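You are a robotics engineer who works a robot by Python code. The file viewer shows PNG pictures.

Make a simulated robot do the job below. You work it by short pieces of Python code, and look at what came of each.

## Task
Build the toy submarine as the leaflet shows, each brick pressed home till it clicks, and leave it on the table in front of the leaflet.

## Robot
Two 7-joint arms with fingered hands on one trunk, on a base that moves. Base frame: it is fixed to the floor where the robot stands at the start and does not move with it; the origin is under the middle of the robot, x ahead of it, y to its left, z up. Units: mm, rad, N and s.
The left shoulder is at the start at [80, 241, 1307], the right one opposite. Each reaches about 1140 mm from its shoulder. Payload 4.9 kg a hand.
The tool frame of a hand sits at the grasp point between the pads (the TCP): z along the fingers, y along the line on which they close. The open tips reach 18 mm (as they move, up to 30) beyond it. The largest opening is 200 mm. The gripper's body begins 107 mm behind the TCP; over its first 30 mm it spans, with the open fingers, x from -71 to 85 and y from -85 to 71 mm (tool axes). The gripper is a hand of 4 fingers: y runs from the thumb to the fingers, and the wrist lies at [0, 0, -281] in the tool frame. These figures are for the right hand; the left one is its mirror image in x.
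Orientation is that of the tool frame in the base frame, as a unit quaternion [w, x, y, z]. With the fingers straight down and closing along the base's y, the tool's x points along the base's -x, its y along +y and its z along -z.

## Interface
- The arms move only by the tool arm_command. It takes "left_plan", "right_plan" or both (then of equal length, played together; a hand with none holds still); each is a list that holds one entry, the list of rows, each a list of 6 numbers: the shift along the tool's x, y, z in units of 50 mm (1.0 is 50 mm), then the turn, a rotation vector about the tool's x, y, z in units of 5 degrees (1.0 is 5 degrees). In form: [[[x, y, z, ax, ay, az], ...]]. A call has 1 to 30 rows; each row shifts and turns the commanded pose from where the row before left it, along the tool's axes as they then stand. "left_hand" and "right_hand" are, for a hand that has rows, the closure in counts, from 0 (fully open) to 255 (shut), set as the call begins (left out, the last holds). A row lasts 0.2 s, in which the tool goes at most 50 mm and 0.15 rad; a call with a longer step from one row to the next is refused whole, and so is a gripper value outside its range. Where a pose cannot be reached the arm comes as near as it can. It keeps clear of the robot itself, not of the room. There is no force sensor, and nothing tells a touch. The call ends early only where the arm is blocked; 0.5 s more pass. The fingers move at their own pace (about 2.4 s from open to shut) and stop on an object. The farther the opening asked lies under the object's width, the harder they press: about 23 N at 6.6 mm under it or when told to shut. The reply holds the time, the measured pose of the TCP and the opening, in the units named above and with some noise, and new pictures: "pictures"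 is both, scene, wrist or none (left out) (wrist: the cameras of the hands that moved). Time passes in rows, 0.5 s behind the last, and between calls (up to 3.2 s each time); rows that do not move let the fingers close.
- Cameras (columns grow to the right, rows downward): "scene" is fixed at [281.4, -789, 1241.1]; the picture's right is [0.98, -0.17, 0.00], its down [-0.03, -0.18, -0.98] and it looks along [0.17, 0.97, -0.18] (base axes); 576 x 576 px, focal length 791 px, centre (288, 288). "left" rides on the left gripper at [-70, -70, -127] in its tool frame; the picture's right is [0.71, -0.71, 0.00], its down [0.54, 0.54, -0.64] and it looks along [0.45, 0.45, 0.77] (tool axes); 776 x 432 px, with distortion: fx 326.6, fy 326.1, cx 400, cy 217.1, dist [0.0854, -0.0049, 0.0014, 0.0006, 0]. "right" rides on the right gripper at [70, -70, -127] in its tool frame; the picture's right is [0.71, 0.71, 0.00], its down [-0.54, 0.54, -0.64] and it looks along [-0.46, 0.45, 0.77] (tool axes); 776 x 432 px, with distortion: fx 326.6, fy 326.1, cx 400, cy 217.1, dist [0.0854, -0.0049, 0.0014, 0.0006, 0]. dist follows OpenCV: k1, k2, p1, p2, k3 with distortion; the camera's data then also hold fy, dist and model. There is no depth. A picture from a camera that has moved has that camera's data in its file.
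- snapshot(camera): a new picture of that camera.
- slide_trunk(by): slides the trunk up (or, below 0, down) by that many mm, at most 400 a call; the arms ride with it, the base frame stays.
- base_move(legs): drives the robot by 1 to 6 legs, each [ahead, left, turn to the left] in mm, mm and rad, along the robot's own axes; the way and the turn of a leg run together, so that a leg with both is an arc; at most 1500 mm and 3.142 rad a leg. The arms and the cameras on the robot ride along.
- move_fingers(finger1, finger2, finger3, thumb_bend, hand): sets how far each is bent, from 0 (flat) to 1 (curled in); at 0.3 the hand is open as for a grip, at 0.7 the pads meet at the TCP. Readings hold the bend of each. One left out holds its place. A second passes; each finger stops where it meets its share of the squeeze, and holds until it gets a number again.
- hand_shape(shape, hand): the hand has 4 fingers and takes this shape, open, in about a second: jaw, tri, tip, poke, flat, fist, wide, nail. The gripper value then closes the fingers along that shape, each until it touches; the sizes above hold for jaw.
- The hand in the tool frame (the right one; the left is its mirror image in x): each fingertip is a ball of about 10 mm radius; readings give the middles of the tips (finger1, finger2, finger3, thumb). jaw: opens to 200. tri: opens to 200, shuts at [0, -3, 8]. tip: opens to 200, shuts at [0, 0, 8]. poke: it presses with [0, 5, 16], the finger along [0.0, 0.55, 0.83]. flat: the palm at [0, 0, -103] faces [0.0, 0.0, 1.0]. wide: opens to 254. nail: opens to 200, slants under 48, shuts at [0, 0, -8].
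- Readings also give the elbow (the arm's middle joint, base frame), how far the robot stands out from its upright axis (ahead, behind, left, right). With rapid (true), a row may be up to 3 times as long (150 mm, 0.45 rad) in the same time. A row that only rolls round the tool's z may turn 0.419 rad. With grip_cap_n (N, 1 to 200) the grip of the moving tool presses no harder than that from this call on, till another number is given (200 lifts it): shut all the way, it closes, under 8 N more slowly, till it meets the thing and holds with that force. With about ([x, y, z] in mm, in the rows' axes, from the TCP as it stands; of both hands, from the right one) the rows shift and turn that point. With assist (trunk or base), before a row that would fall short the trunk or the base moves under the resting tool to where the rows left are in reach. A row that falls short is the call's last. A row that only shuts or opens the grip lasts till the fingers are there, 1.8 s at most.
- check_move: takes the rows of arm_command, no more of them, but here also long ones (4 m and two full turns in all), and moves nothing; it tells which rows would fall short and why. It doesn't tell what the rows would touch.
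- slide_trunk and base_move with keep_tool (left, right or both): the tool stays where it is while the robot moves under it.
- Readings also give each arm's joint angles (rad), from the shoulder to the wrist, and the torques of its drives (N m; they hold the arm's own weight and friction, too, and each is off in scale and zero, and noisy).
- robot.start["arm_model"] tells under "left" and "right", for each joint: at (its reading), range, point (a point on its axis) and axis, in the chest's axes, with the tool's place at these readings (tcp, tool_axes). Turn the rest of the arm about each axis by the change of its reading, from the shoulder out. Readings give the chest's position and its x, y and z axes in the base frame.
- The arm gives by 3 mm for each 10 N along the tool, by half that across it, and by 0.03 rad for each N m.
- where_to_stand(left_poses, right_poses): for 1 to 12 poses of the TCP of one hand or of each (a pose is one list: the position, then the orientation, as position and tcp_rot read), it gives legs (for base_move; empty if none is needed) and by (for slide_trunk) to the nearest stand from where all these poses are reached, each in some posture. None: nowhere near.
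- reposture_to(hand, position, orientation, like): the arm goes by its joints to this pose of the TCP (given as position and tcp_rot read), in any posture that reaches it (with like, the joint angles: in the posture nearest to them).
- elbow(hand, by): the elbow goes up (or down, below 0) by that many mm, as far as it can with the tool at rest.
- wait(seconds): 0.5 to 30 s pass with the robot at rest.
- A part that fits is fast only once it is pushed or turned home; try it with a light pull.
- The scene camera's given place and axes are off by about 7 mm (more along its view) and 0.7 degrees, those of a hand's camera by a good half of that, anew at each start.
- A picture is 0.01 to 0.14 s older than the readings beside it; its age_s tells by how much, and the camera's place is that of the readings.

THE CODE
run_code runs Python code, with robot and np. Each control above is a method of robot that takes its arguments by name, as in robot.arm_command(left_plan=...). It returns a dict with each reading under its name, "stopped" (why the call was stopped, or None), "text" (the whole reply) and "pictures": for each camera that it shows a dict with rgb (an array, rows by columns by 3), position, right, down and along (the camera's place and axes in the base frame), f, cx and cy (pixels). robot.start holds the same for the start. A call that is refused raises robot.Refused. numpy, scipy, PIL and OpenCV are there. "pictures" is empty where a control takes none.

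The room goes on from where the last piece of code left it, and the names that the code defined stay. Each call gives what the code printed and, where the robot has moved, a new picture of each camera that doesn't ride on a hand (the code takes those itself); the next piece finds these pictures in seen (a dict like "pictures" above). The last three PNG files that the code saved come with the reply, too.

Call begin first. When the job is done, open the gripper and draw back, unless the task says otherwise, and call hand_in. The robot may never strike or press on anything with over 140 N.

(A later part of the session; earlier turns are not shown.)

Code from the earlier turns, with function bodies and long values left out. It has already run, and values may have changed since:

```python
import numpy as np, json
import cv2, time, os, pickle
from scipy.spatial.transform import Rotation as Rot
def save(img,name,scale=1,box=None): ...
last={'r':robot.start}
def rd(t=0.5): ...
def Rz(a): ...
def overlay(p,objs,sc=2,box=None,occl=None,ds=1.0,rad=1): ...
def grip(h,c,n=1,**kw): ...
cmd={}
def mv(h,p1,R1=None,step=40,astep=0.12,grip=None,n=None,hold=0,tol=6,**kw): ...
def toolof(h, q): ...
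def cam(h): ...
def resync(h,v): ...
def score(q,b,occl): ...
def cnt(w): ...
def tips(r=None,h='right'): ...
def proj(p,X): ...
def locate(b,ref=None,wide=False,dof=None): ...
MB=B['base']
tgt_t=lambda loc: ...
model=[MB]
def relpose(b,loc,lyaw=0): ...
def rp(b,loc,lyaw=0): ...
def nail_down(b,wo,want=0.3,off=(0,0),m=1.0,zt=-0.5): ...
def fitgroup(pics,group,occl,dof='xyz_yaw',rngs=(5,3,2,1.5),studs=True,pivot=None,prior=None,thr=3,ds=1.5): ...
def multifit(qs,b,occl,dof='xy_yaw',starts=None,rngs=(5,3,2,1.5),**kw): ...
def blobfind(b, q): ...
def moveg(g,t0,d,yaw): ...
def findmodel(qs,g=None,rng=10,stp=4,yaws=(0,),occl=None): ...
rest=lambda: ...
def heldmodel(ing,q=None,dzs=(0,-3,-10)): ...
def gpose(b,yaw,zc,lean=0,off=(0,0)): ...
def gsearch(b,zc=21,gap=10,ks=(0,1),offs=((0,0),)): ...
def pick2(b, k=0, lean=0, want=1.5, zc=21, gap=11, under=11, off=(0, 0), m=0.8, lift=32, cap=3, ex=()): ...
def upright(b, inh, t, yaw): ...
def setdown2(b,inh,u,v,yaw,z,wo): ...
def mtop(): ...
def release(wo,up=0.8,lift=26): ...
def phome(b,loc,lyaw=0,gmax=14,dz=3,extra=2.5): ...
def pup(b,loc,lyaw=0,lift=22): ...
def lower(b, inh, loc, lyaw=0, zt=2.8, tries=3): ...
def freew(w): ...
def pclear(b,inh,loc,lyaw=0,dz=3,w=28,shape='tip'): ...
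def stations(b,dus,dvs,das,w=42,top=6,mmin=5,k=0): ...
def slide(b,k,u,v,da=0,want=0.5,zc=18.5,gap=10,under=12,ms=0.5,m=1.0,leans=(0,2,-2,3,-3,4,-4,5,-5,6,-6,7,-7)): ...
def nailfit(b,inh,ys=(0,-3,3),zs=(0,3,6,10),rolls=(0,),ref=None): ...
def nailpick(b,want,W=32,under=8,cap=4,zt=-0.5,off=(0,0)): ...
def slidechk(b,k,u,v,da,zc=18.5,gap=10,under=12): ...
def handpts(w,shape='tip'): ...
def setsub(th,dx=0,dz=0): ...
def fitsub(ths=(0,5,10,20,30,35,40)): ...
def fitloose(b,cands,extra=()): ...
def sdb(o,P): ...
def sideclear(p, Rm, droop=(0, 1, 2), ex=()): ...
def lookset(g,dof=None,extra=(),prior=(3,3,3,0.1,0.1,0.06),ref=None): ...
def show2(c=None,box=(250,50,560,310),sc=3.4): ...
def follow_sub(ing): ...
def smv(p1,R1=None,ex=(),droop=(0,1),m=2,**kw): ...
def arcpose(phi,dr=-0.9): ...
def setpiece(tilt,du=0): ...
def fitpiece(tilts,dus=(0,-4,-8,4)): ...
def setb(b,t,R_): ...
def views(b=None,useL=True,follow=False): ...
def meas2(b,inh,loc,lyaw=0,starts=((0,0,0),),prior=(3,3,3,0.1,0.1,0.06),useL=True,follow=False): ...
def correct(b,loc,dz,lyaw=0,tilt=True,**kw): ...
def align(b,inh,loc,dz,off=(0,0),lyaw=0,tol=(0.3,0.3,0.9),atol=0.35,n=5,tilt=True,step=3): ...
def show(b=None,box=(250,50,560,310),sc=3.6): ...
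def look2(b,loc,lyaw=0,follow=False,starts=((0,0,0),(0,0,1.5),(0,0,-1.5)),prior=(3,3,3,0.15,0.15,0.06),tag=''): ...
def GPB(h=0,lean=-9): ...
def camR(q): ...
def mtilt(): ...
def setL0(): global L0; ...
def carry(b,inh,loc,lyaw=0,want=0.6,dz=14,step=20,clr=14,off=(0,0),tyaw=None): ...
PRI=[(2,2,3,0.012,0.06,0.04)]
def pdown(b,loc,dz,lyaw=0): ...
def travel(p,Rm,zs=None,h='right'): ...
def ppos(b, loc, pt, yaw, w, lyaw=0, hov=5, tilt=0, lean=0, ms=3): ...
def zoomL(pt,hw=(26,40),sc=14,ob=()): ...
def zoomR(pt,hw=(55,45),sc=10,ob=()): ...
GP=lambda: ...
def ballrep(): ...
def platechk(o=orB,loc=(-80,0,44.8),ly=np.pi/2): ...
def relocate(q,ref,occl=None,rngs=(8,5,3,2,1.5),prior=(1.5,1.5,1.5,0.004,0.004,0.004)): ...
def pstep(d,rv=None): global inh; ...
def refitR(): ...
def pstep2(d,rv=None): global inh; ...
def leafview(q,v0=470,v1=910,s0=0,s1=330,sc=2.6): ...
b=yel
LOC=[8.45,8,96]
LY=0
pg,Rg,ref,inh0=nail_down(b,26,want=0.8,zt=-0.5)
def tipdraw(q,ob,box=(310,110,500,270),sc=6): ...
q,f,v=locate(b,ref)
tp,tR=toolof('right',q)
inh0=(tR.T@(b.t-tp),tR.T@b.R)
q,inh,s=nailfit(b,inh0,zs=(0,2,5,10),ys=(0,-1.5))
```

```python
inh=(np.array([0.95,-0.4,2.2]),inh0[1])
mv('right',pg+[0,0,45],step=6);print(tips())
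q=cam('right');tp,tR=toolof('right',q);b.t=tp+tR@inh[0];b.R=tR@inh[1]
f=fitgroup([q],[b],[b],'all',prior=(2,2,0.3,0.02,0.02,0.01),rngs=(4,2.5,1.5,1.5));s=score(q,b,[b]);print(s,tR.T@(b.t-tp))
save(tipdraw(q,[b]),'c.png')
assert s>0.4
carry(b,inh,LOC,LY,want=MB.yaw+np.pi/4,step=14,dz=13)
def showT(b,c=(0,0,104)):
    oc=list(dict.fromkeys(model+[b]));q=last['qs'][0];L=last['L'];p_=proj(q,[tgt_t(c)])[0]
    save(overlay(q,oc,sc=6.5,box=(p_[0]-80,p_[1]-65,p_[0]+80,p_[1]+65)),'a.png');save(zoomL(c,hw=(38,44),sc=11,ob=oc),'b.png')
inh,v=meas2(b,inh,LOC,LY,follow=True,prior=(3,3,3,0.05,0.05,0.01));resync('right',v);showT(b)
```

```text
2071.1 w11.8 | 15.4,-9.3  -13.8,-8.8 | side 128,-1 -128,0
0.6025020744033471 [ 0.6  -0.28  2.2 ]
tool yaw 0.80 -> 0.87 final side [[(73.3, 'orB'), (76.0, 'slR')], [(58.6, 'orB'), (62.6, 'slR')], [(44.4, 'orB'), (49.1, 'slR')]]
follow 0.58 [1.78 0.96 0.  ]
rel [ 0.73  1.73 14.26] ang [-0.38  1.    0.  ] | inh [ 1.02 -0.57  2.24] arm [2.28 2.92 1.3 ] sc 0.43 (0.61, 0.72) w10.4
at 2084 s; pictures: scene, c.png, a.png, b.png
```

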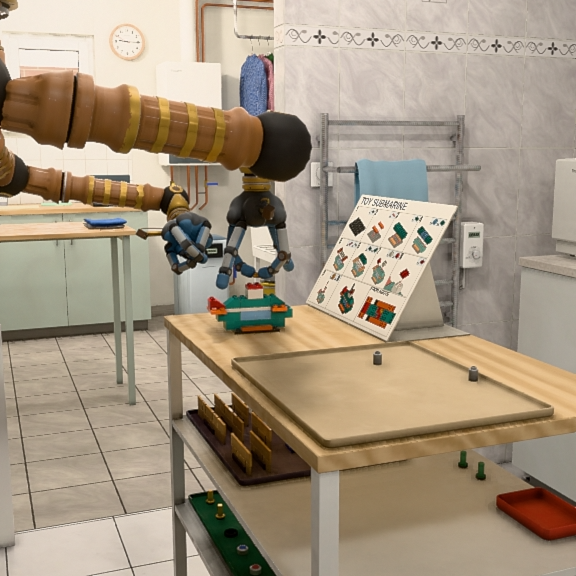

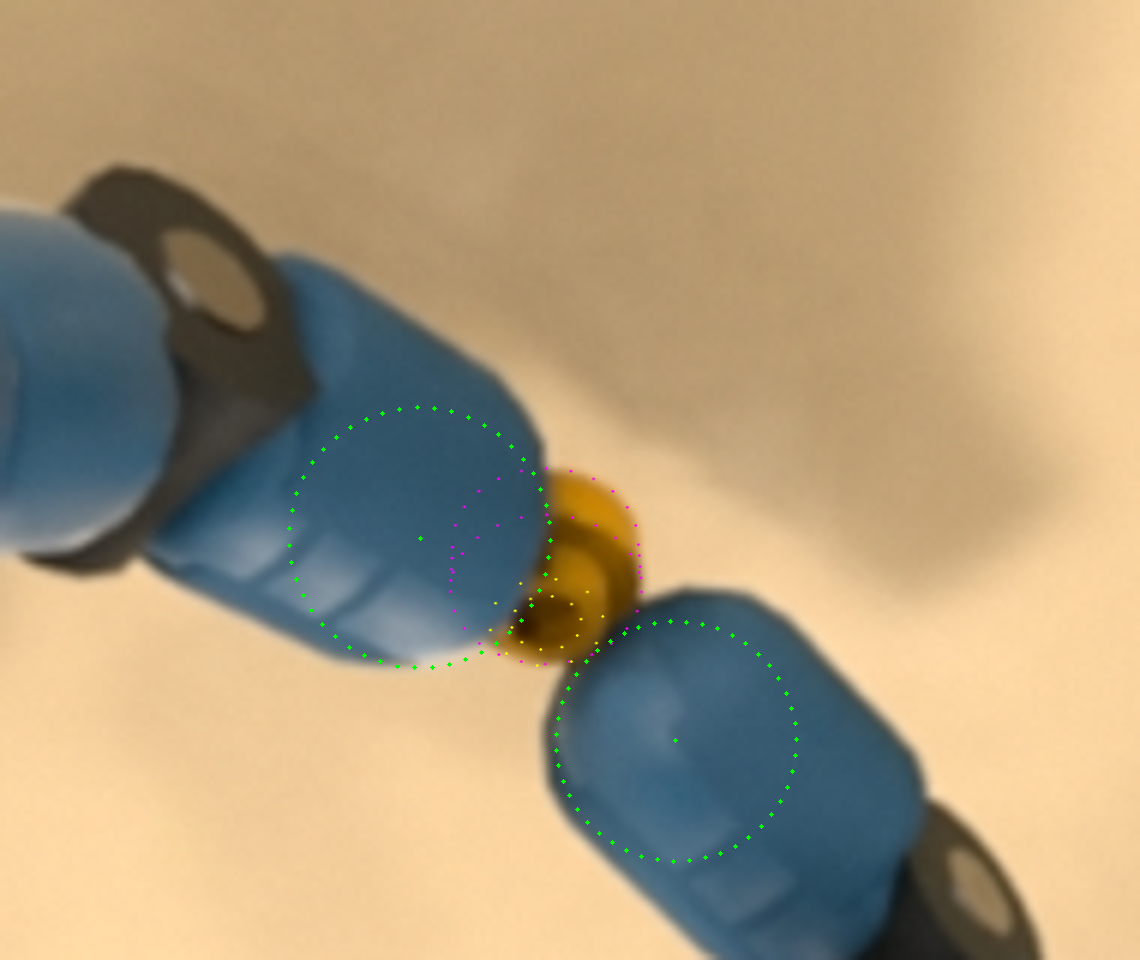

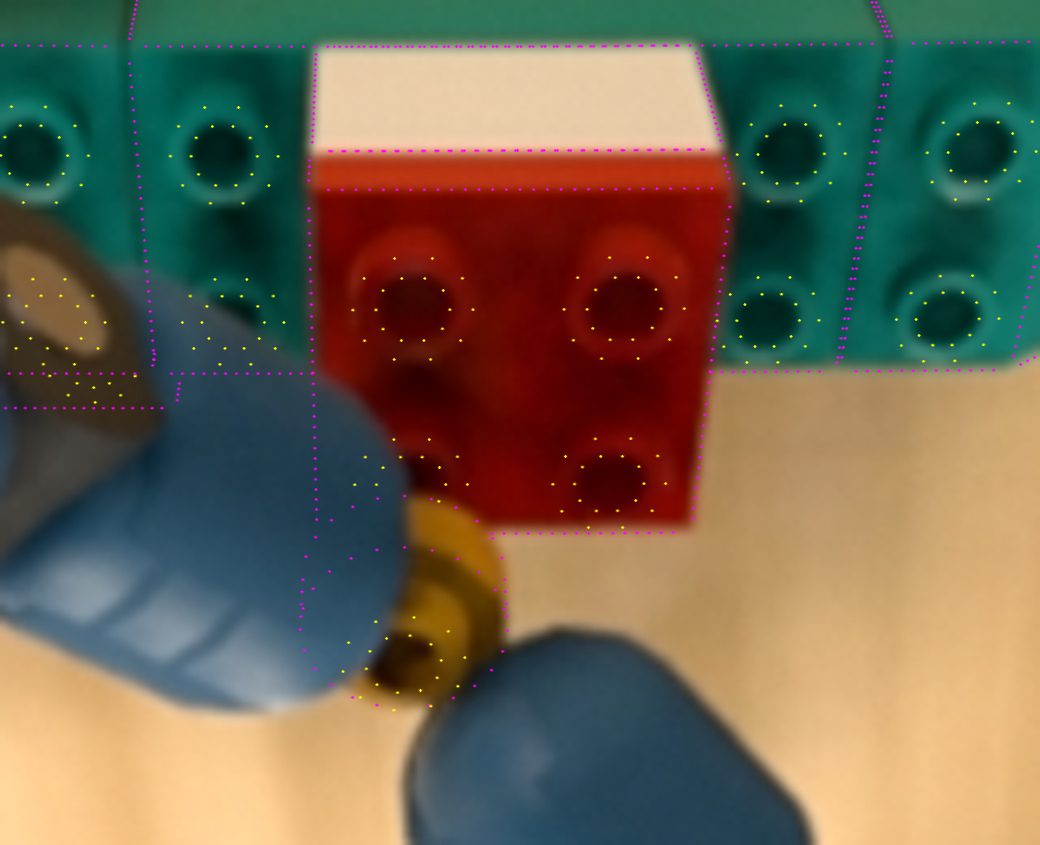

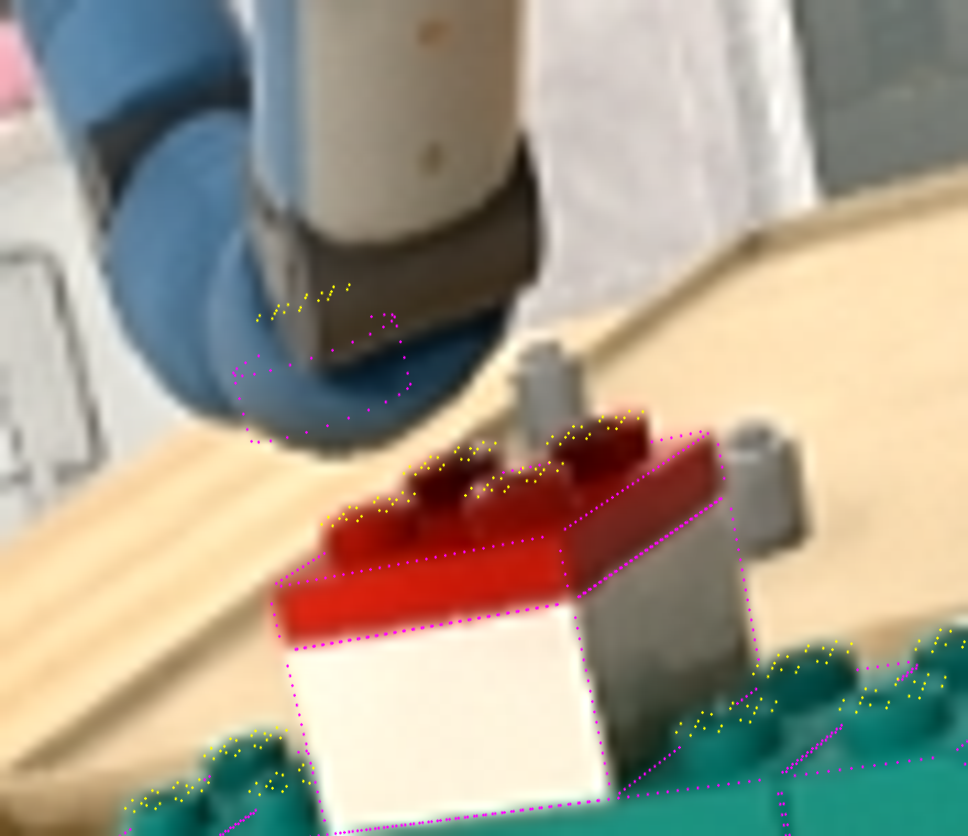

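```python
p0,R0=cmd['right'];Rkeep=R0.copy()
smv(p0,Rz(-1.3)@R0,ex=['yel'],droop=(0,1,2),astep=0.08)
inh,v=meas2(b,inh,LOC,LY,prior=(3,3,3,0.05,0.05,0.01));print(np.degrees(Rot.from_matrix(b.R@Rz(-b.yaw)).as_rotvec()))
inh,v=meas2(b,inh,LOC,LY,prior=(3,3,3,0.05,0.05,0.01));showT(b,(4,4,108))
```

```text
rel [ 1.82  3.02 13.31] ang [0.59 1.39 0.  ] | inh [ 0.72 -0.31  2.88] arm [ 1.51  0.2  -0.3 ] sc 0.61 (0.53, 0.72) w10.4
[ 0.81  1.25 -0.  ]
rel [ 1.82  3.07 13.27] ang [0.66 1.74 0.  ] | inh [ 0.79 -0.37  2.79] arm [ 1.59  0.27 -0.44] sc 0.60 (0.55, 0.73) w10.4
at 2088 s; pictures: scene, a.png, b.png
```

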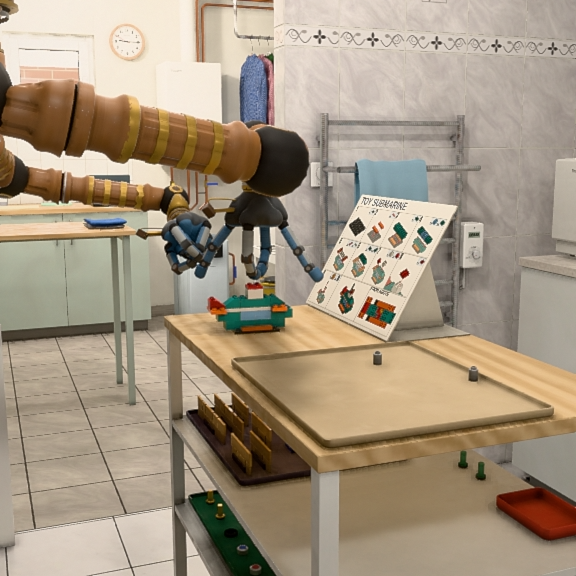

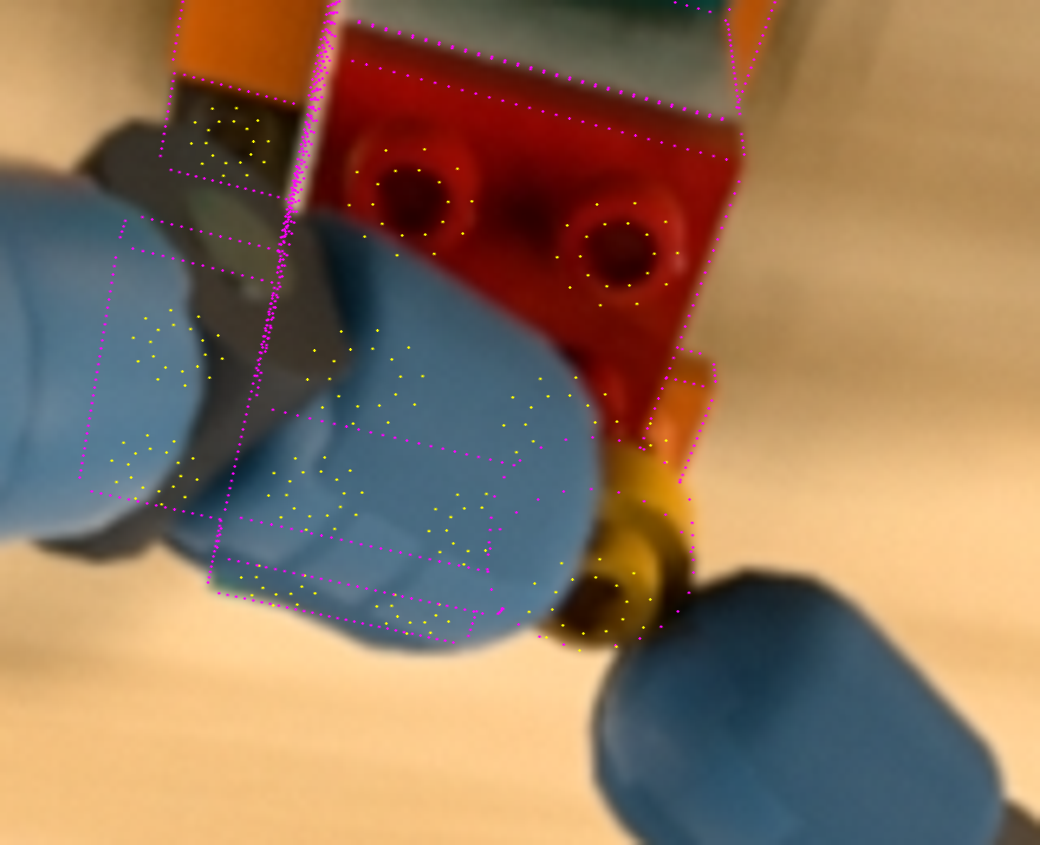

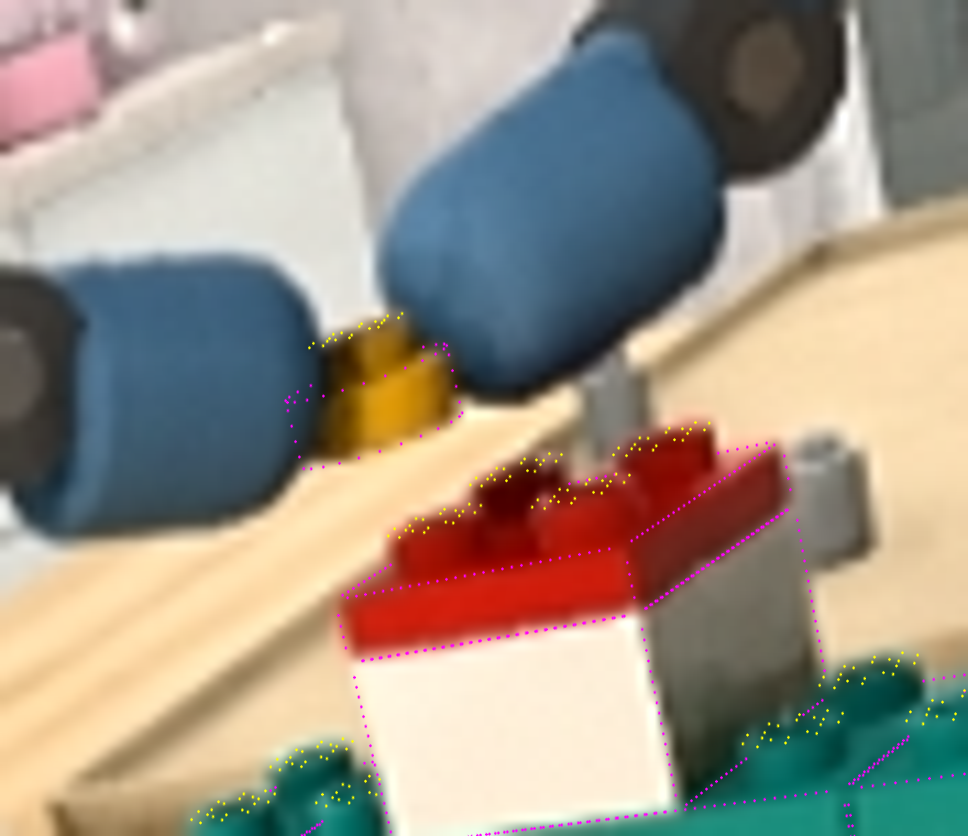

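```python
INH=(np.array([0.76,-0.34,2.82]),inh[1].copy())
def measF(b,INH,loc,pz=0.05):
    p,Rm=cmd['right'];setb(b,p+Rm@INH[0],Rm@INH[1])
    qs,oc,tp,tR,v=views(b);setb(b,tp+tR@INH[0],tR@INH[1]);d0=relpose(b,loc)[0]
    s=multifit(qs[:1],b,oc,'all',starts=[np.zeros(3)],prior=(1.5,1.5,pz,0.003,0.003,0.003),rngs=(2.5,1.5,1.5))['score']
    print('rigid',d0,rp(b,loc),'inh',tR.T@(b.t-tp),'arm',MB.R.T@v[:3],'sc %.2f'%s,last['ms'],tips().split('| side')[0]);return v
def alignF(b,INH,loc,dz,tol=(0.3,0.3,0.7),n=5,step=2):
    for i in range(n):
        correct(b,loc,dz,0,tilt=False,step=step);v=measF(b,INH,loc);d,a=relpose(b,loc);d[2]-=dz
        if d[2]>1.7 or np.abs(v[:2]).max()>2.5: showT(b);raise RuntimeError('unexpected')
        resync('right',v)
        if (np.abs(d)<tol).all(): break
p0,R0=cmd['right'];smv(p0,Rkeep,ex=['yel'],droop=(0,1,2),astep=0.08)
v=measF(b,INH,LOC);resync('right',v)
alignF(b,INH,LOC,8,tol=(0.6,0.6,1),n=2,step=3);alignF(b,INH,LOC,5.2);showT(b)
```

```text
rigid [ 1.11  2.27 12.68] rel [ 0.99  2.29 12.68] ang [-0.63  1.88  0.  ] inh [ 0.83 -0.25  2.82] arm [ 0.35  0.19 -1.  ] sc 0.54 (0.62, 0.72) 2091.6 w10.4 | 14.9,-8.7  -12.5,-8.2 
rigid [ 0.21 -0.4   8.98] rel [ 0.07 -0.47  8.98] ang [-0.59  1.75  0.  ] inh [ 0.91 -0.29  2.82] arm [ 0.09 -0.39  0.99] sc 0.55 (0.62, 0.72) 2092.5 w10.4 | 14.9,-8.7  -12.5,-8.2 
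rigid [0.47 0.06 5.06] rel [0.35 0.11 5.06] ang [-0.61  1.78  0.  ] inh [ 0.81 -0.22  2.82] arm [ 0.34 -0.01 -0.14] sc 0.43 (0.61, 0.72) 2093.4 w10.4 | 14.9,-8.7  -12.5,-8.2 
rigid [-0.37  0.14  4.6 ] rel [-0.48  0.13  4.6 ] ang [-0.71  1.81  0.  ] inh [ 0.84 -0.27  2.82] arm [-0.49  0.2  -0.6 ] sc 0.43 (0.63, 0.72) 2094.1 w10.4 | 14.9,-8.7  -12.5,-8.2 
rigid [-0.49  0.14  5.25] rel [-0.62  0.22  5.25] ang [-0.63  1.8   0.  ] inh [ 0.79 -0.2   2.82] arm [-0.6   0.13  0.05] sc 0.44 (0.61, 0.72) 2094.8 w10.4 | 14.9,-8.7  -12.5,-8.2 
rigid [ 0.03 -0.35  5.76] rel [-0.13 -0.21  5.76] ang [-0.6   1.79  0.  ] inh [ 0.77 -0.13  2.82] arm [-0.1  -0.27  0.56] sc 0.46 (0.61, 0.72) 2095.5 w10.4 | 14.9,-8.7  -12.5,-8.2
at 2096 s; pictures: scene, a.png, b.png
```

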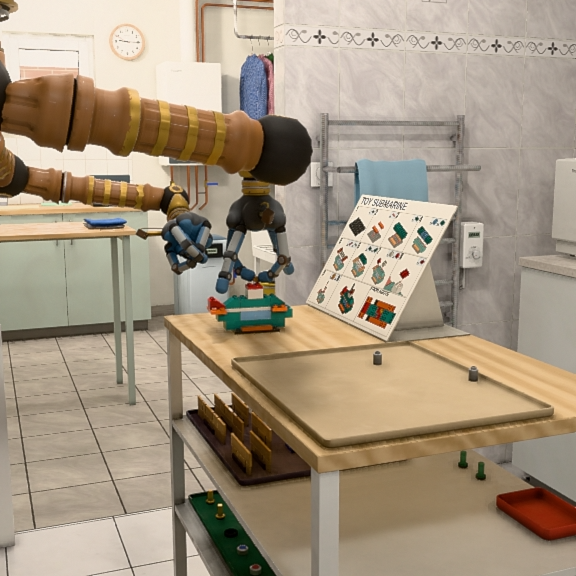

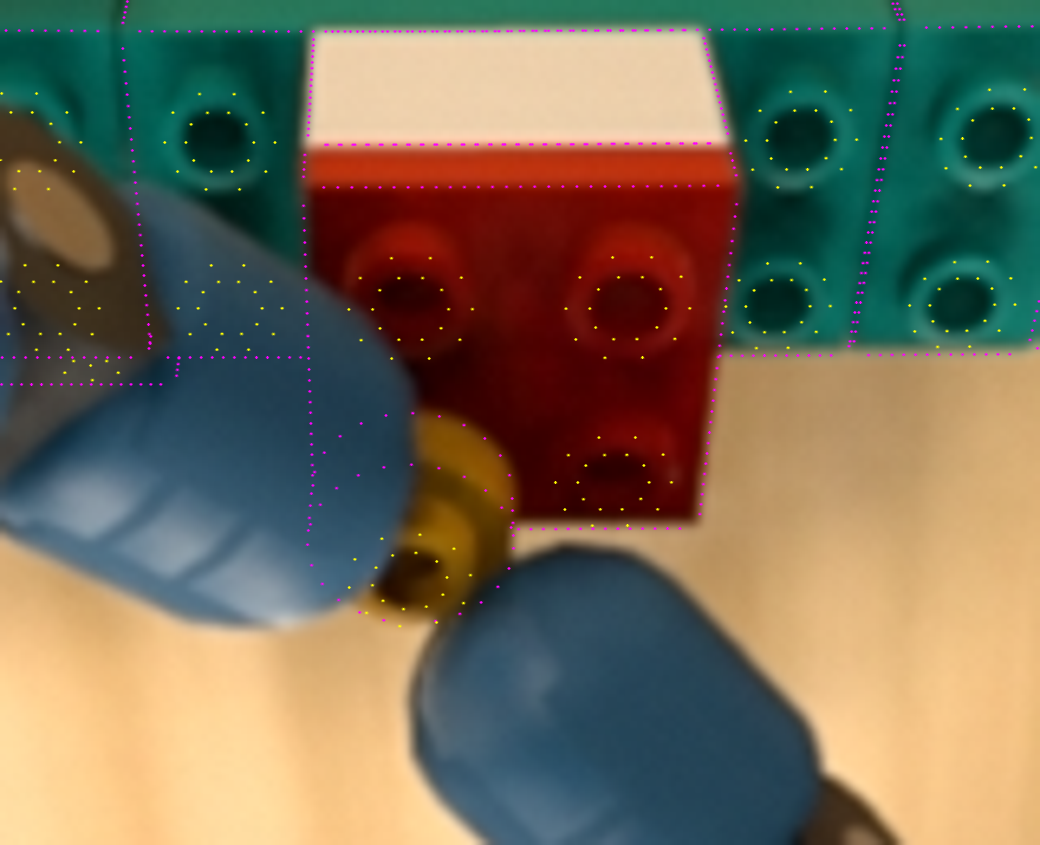

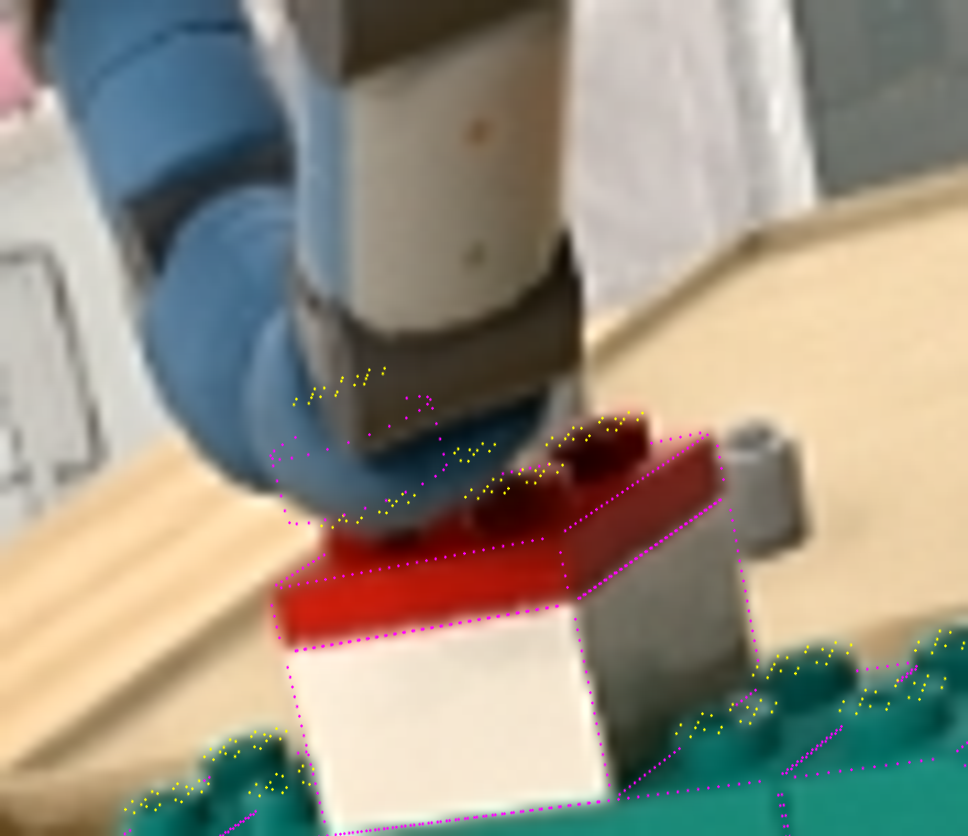

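```python
mv('right',cmd['right'][0]+MB.R@[0.05,0.2,0]-[0,0,2.3],step=1.2);v=measF(b,INH,LOC)
mv('right',cmd['right'][0]-[0,0,1.2],step=1.2);v=measF(b,INH,LOC)
mv('right',cmd['right'][0]-[0,0,1.2],step=1.2);v=measF(b,INH,LOC);showT(b)
```

```text
rigid [0.08 0.05 3.13] rel [-0.06  0.19  3.13] ang [-0.66  1.78  0.  ] inh [ 0.76 -0.14  2.82] arm [-0.    0.21 -0.33] sc 0.40 (0.61, 0.72) 2096.4 w10.4 | 14.9,-8.7  -12.5,-8.2 
rigid [0.12 0.08 2.49] rel [-0.08  0.29  2.49] ang [-0.7  1.8  0. ] inh [ 0.75 -0.06  2.82] arm [0.04 0.24 0.23] sc 0.39 (0.61, 0.72) 2097.3 w10.4 | 14.9,-8.7  -12.5,-8.2 
rigid [ 0.04 -0.08  2.22] rel [-0.18  0.38  2.22] ang [-0.6   1.74  0.  ] inh [0.59 0.14 2.82] arm [-0.04  0.07  1.16] sc 0.44 (0.6, 0.72) 2098.2 w10.5 | 14.9,-8.7  -13.3,-8.7
at 2098 s; pictures: scene, a.png, b.png
```

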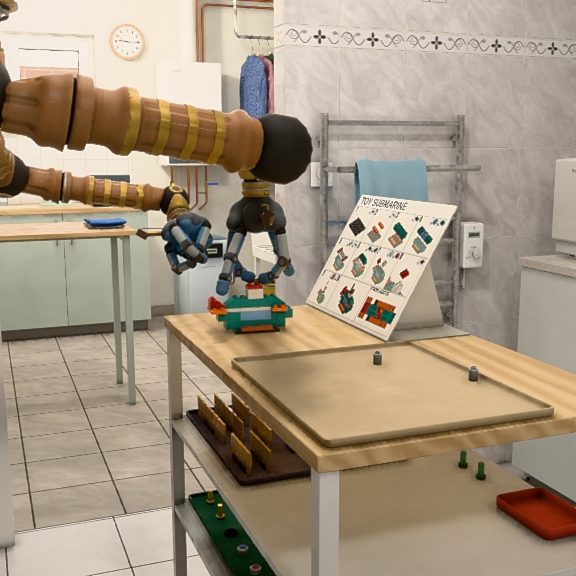

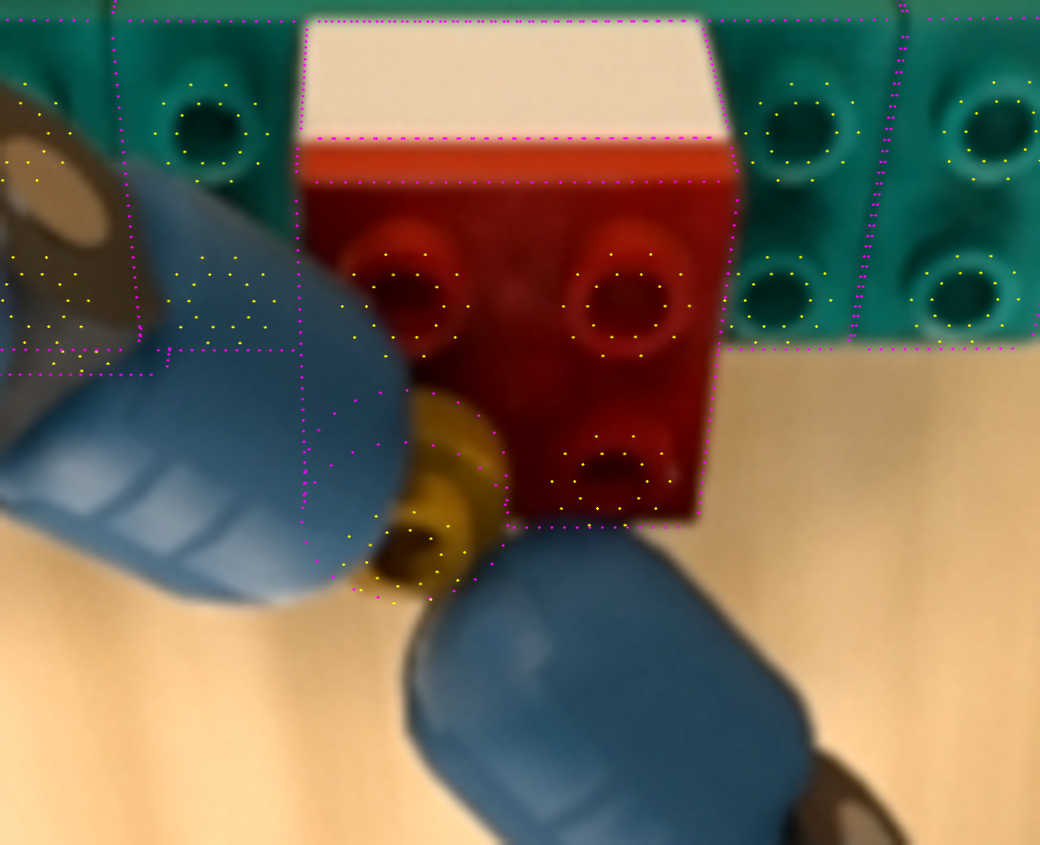

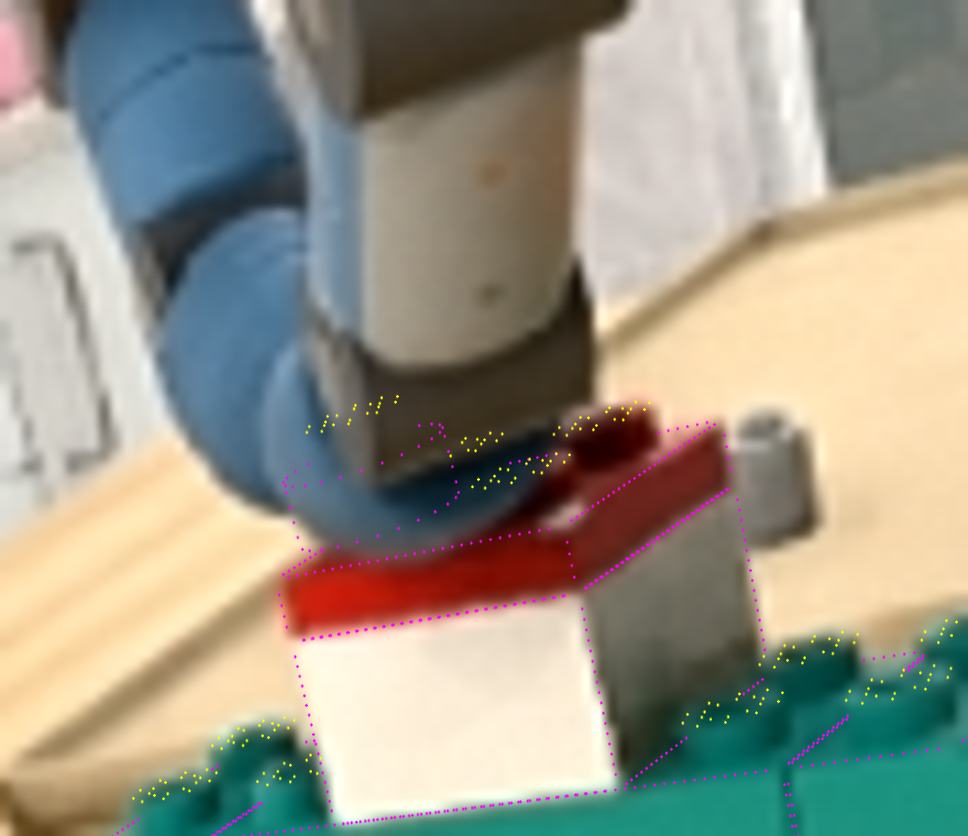

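```python
mv('right',cmd['right'][0]-[0,0,1.2],step=1.2);v=measF(b,INH,LOC)
mv('right',cmd['right'][0]-[0,0,1.0],step=1.2);v=measF(b,INH,LOC);showT(b)
```

```text
rigid [ 0.23 -0.22  1.03] rel [-0.08  0.55  1.03] ang [-0.53  1.72  0.  ] inh [0.44 0.43 2.82] arm [ 0.15 -0.07  1.17] sc 0.39 (0.6, 0.71) 2099.1 w10.8 | 16.2,-7.8  -13.3,-8.7 
rigid [ 0.26  0.03 -0.27] rel [-0.15  0.61 -0.27] ang [-0.48  1.72  0.  ] inh [0.64 0.36 2.82] arm [0.18 0.18 0.87] sc 0.41 (0.6, 0.71) 2099.8 w10.8 | 15.3,-7.9  -13.3,-8.7
at 2100 s; pictures: scene, a.png, b.png
```

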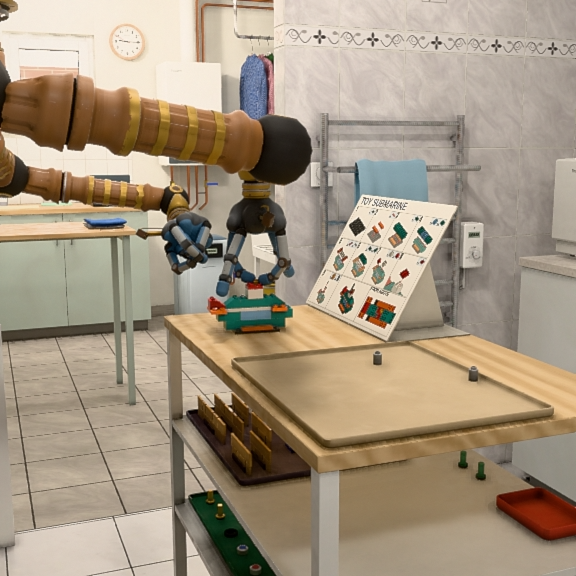

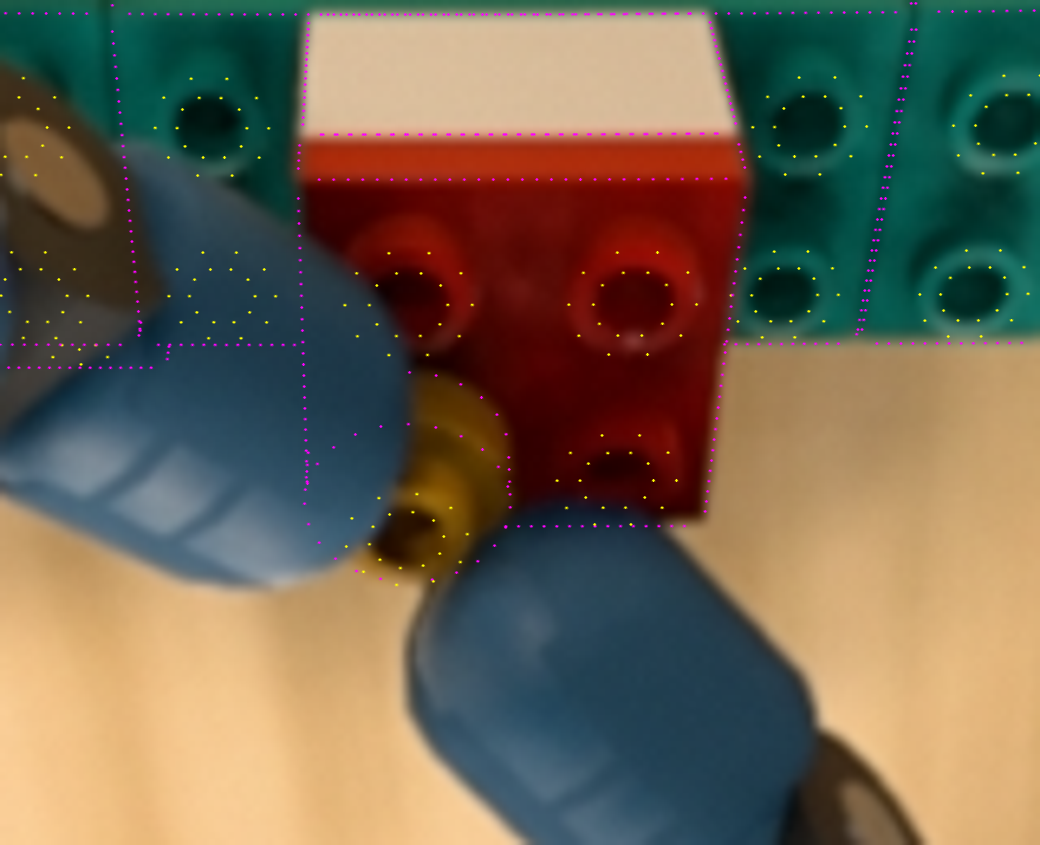

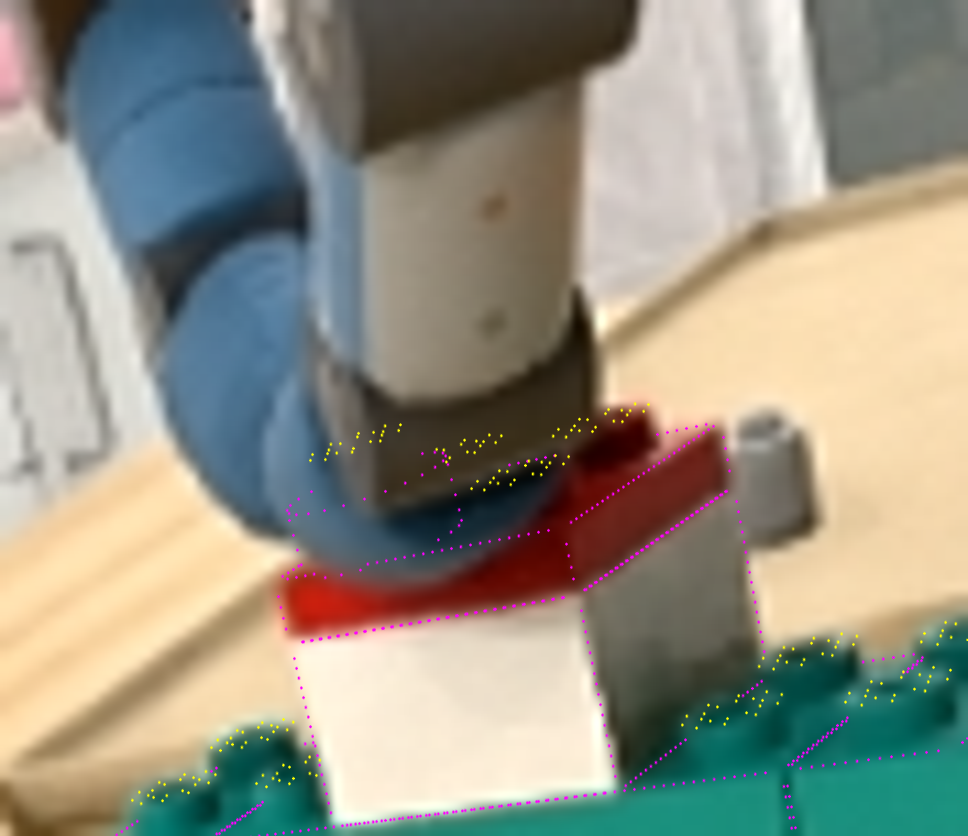

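```python
release(30,up=1.0,lift=30)
b.t=tgt_t(LOC)+[0,0,0.5];b.R=MB.R.copy()
v=look2(b,LOC,LY,follow=True,prior=(1.5,1.5,2,0.03,0.03,0.01),tag='rel');showT(b)
```

```text
follow 0.53 [ 0.69 -0.54  0.  ]
rel tcp 128.8 give [ 0.99 -1.03  0.07] rel [-0.03 -0.01  0.63] ang [ 0.52 -0.05  0.  ] sc 0.54 (0.59, 0.72) 2104.7 w29.7 | 24.1,-8.0  -24.1,-8.2
at 2105 s; pictures: scene, a.png, b.png
```

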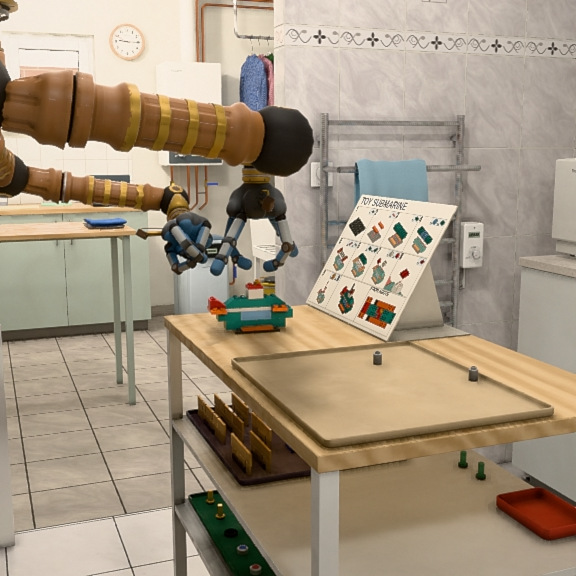

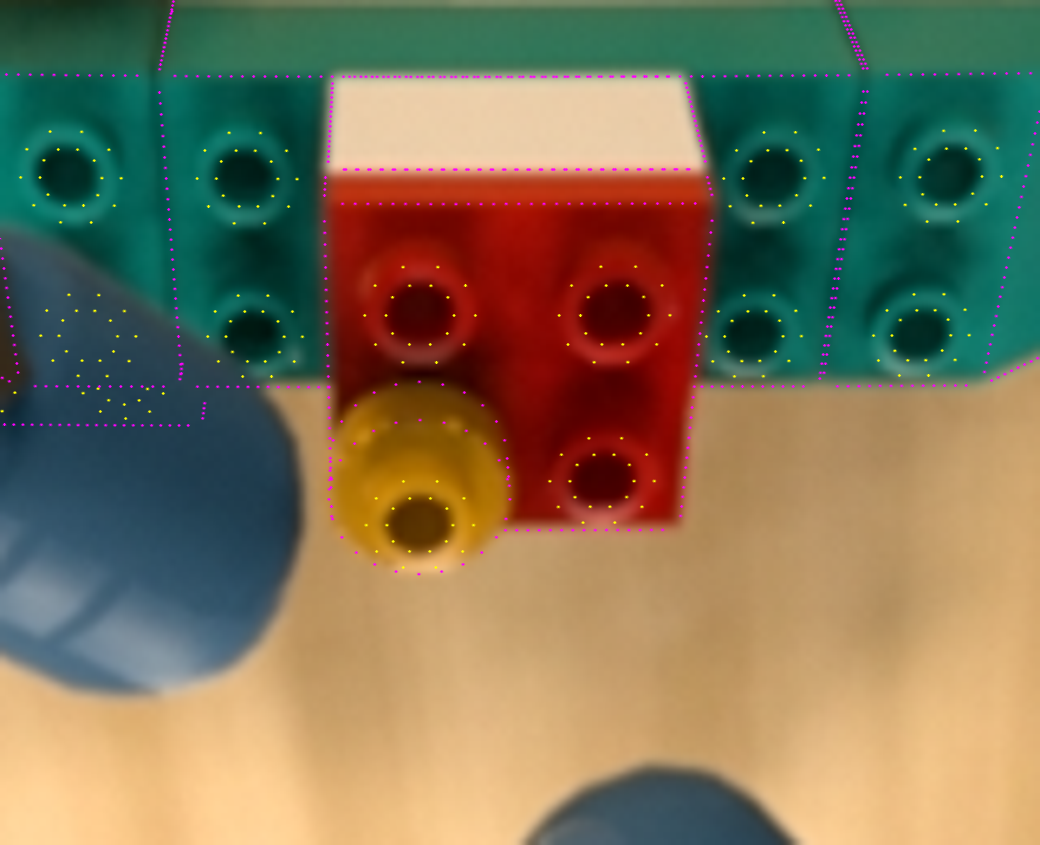

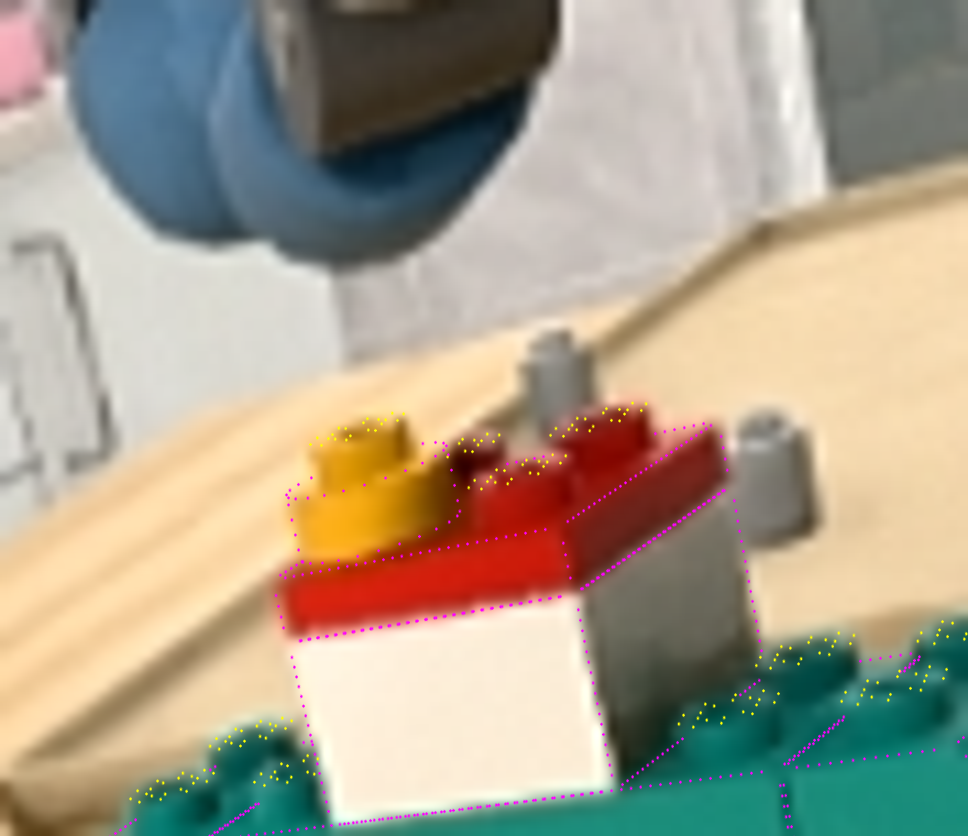

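```python
PRI[0]=(1,1,2,0.01,0.01,0.01)
mv('right',cmd['right'][0]+[0,0,16],step=10)
ppos(b,LOC,[8.45+0.5,8+0.5,96+0.6+6.4+3.5],0.6,0,lyaw=LY)
for i in range(4):
    v=pdown(b,LOC,1.5,LY)
    if v[2]>3: break
showT(b)
```

```text
side [[(68.0, 'slR'), (76.1, 'orB')], [(52.8, 'slR'), (61.2, 'orB')], [(40.4, 'slR'), (47.5, 'slB')]]
follow 0.54 [-0.75 -1.45  0.  ]
over tcp 132.2 give [-0.21 -2.65 -0.59] rel [-0.14  0.01  0.7 ] ang [ 0.57 -0.07  0.  ] sc 0.50 (0.61, 0.71) 2115.8 w0.0 | 8.2,7.7  -5.1,7.0 
near tcp 129.2 give [0.39 0.43 0.43] rel [0.07 0.   0.58] ang [ 0.62 -0.07  0.  ] sc 0.47 (0.61, 0.72) 2121.0 w0.0 | 8.2,7.7  -5.1,7.0 
press tcp 123.4 give [-0.35 -0.24  0.12] rel [ 0.26 -0.12  0.42] ang [ 0.62 -0.07  0.  ] sc 0.37 (0.6, 0.71) 2127.3 w0.0 | 8.2,7.7  -5.1,7.0 
press tcp 122.4 give [-0.08 -0.4   0.61] rel [ 0.53 -0.42  0.23] ang [ 0.6  -0.09  0.  ] sc 0.33 (0.6, 0.71) 2132.3 w0.0 | 8.2,7.7  -5.1,7.0 
press tcp 121.7 give [-0.26  0.23  1.43] rel [ 0.74 -0.61 -0.45] ang [ 0.58 -0.1   0.  ] sc 0.38 (0.61, 0.72) 2133.1 w0.0 | 7.8,8.3  -5.1,7.0 
press tcp 121.2 give [-0.06  0.04  2.43] rel [ 0.92 -0.88 -0.95] ang [ 0.57 -0.11  0.  ] sc 0.39 (0.61, 0.72) 2133.8 w0.0 | 7.8,8.3  -5.1,7.0
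at 2134 s; pictures: scene, a.png, b.png
```

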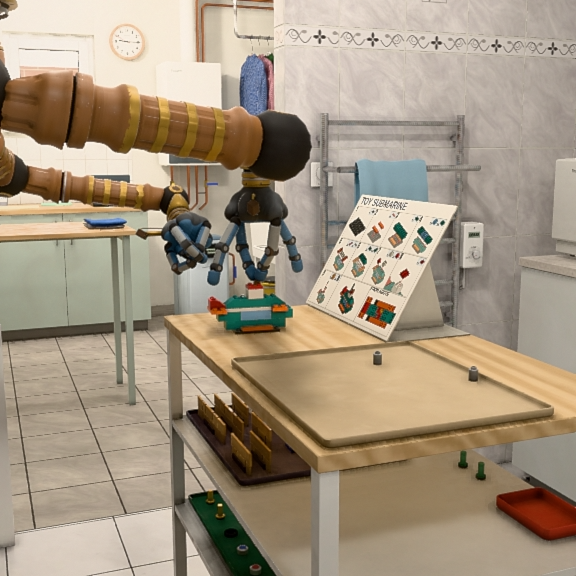

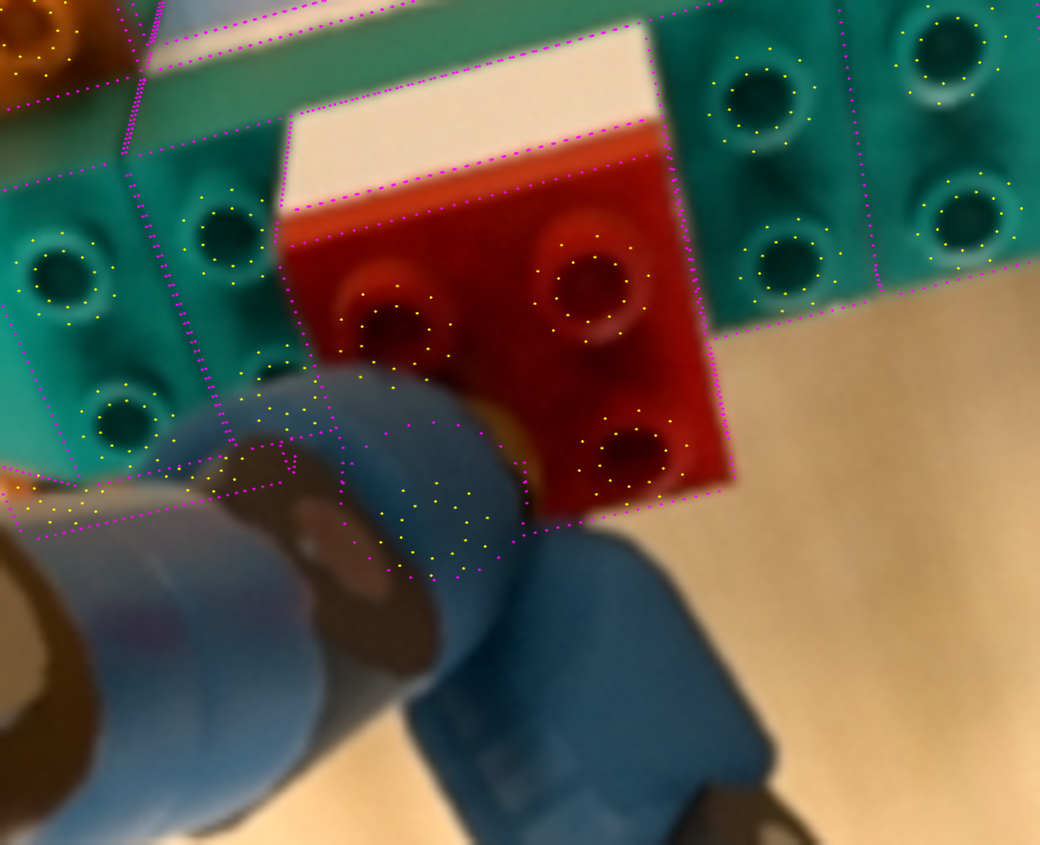

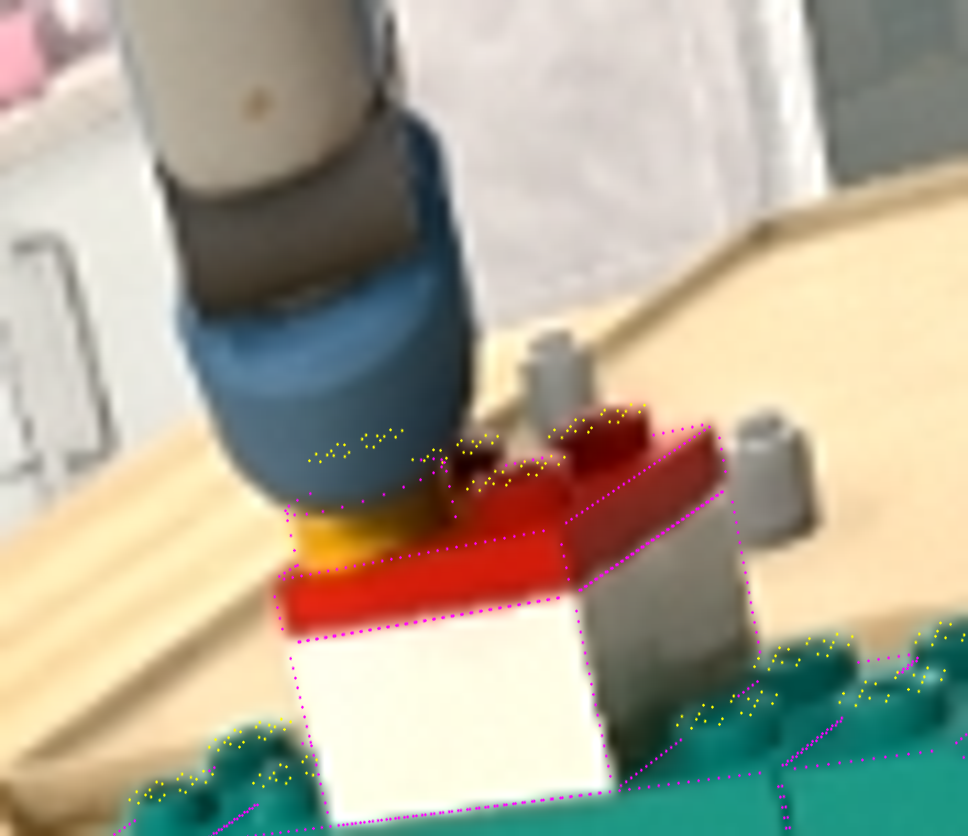

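```python
b.t=tgt_t(LOC);v=pdown(b,LOC,1.2,LY)
mv('right',cmd['right'][0]+[0,0,7],step=2);mv('right',cmd['right'][0]+[0,0,18],step=8);freew(50)
b.t=tgt_t(LOC)+[0,0,0.3];b.R=MB.R.copy()
v=look2(b,LOC,LY,follow=True,prior=(1.5,1.5,2,0.03,0.03,0.01),tag='free');showT(b)
```

```text
press tcp 121.0 give [-0.03  0.12  3.39] rel [-0.22  0.05 -0.91] ang [ 0.56 -0.11  0.  ] sc 0.42 (0.62, 0.72) 2134.4 w0.0 | 7.8,8.3  -6.0,8.2 
follow 0.55 [-0.45 -0.03  0.  ]
free tcp 143.5 give [-0.32  0.15  0.9 ] rel [-0.07 -0.2  -0.15] ang [0.28 0.04 0.  ] sc 0.59 (0.62, 0.72) 2142.6 w48.5 | 35.4,7.2  -34.7,7.9
at 2143 s; pictures: scene, a.png, b.png
```

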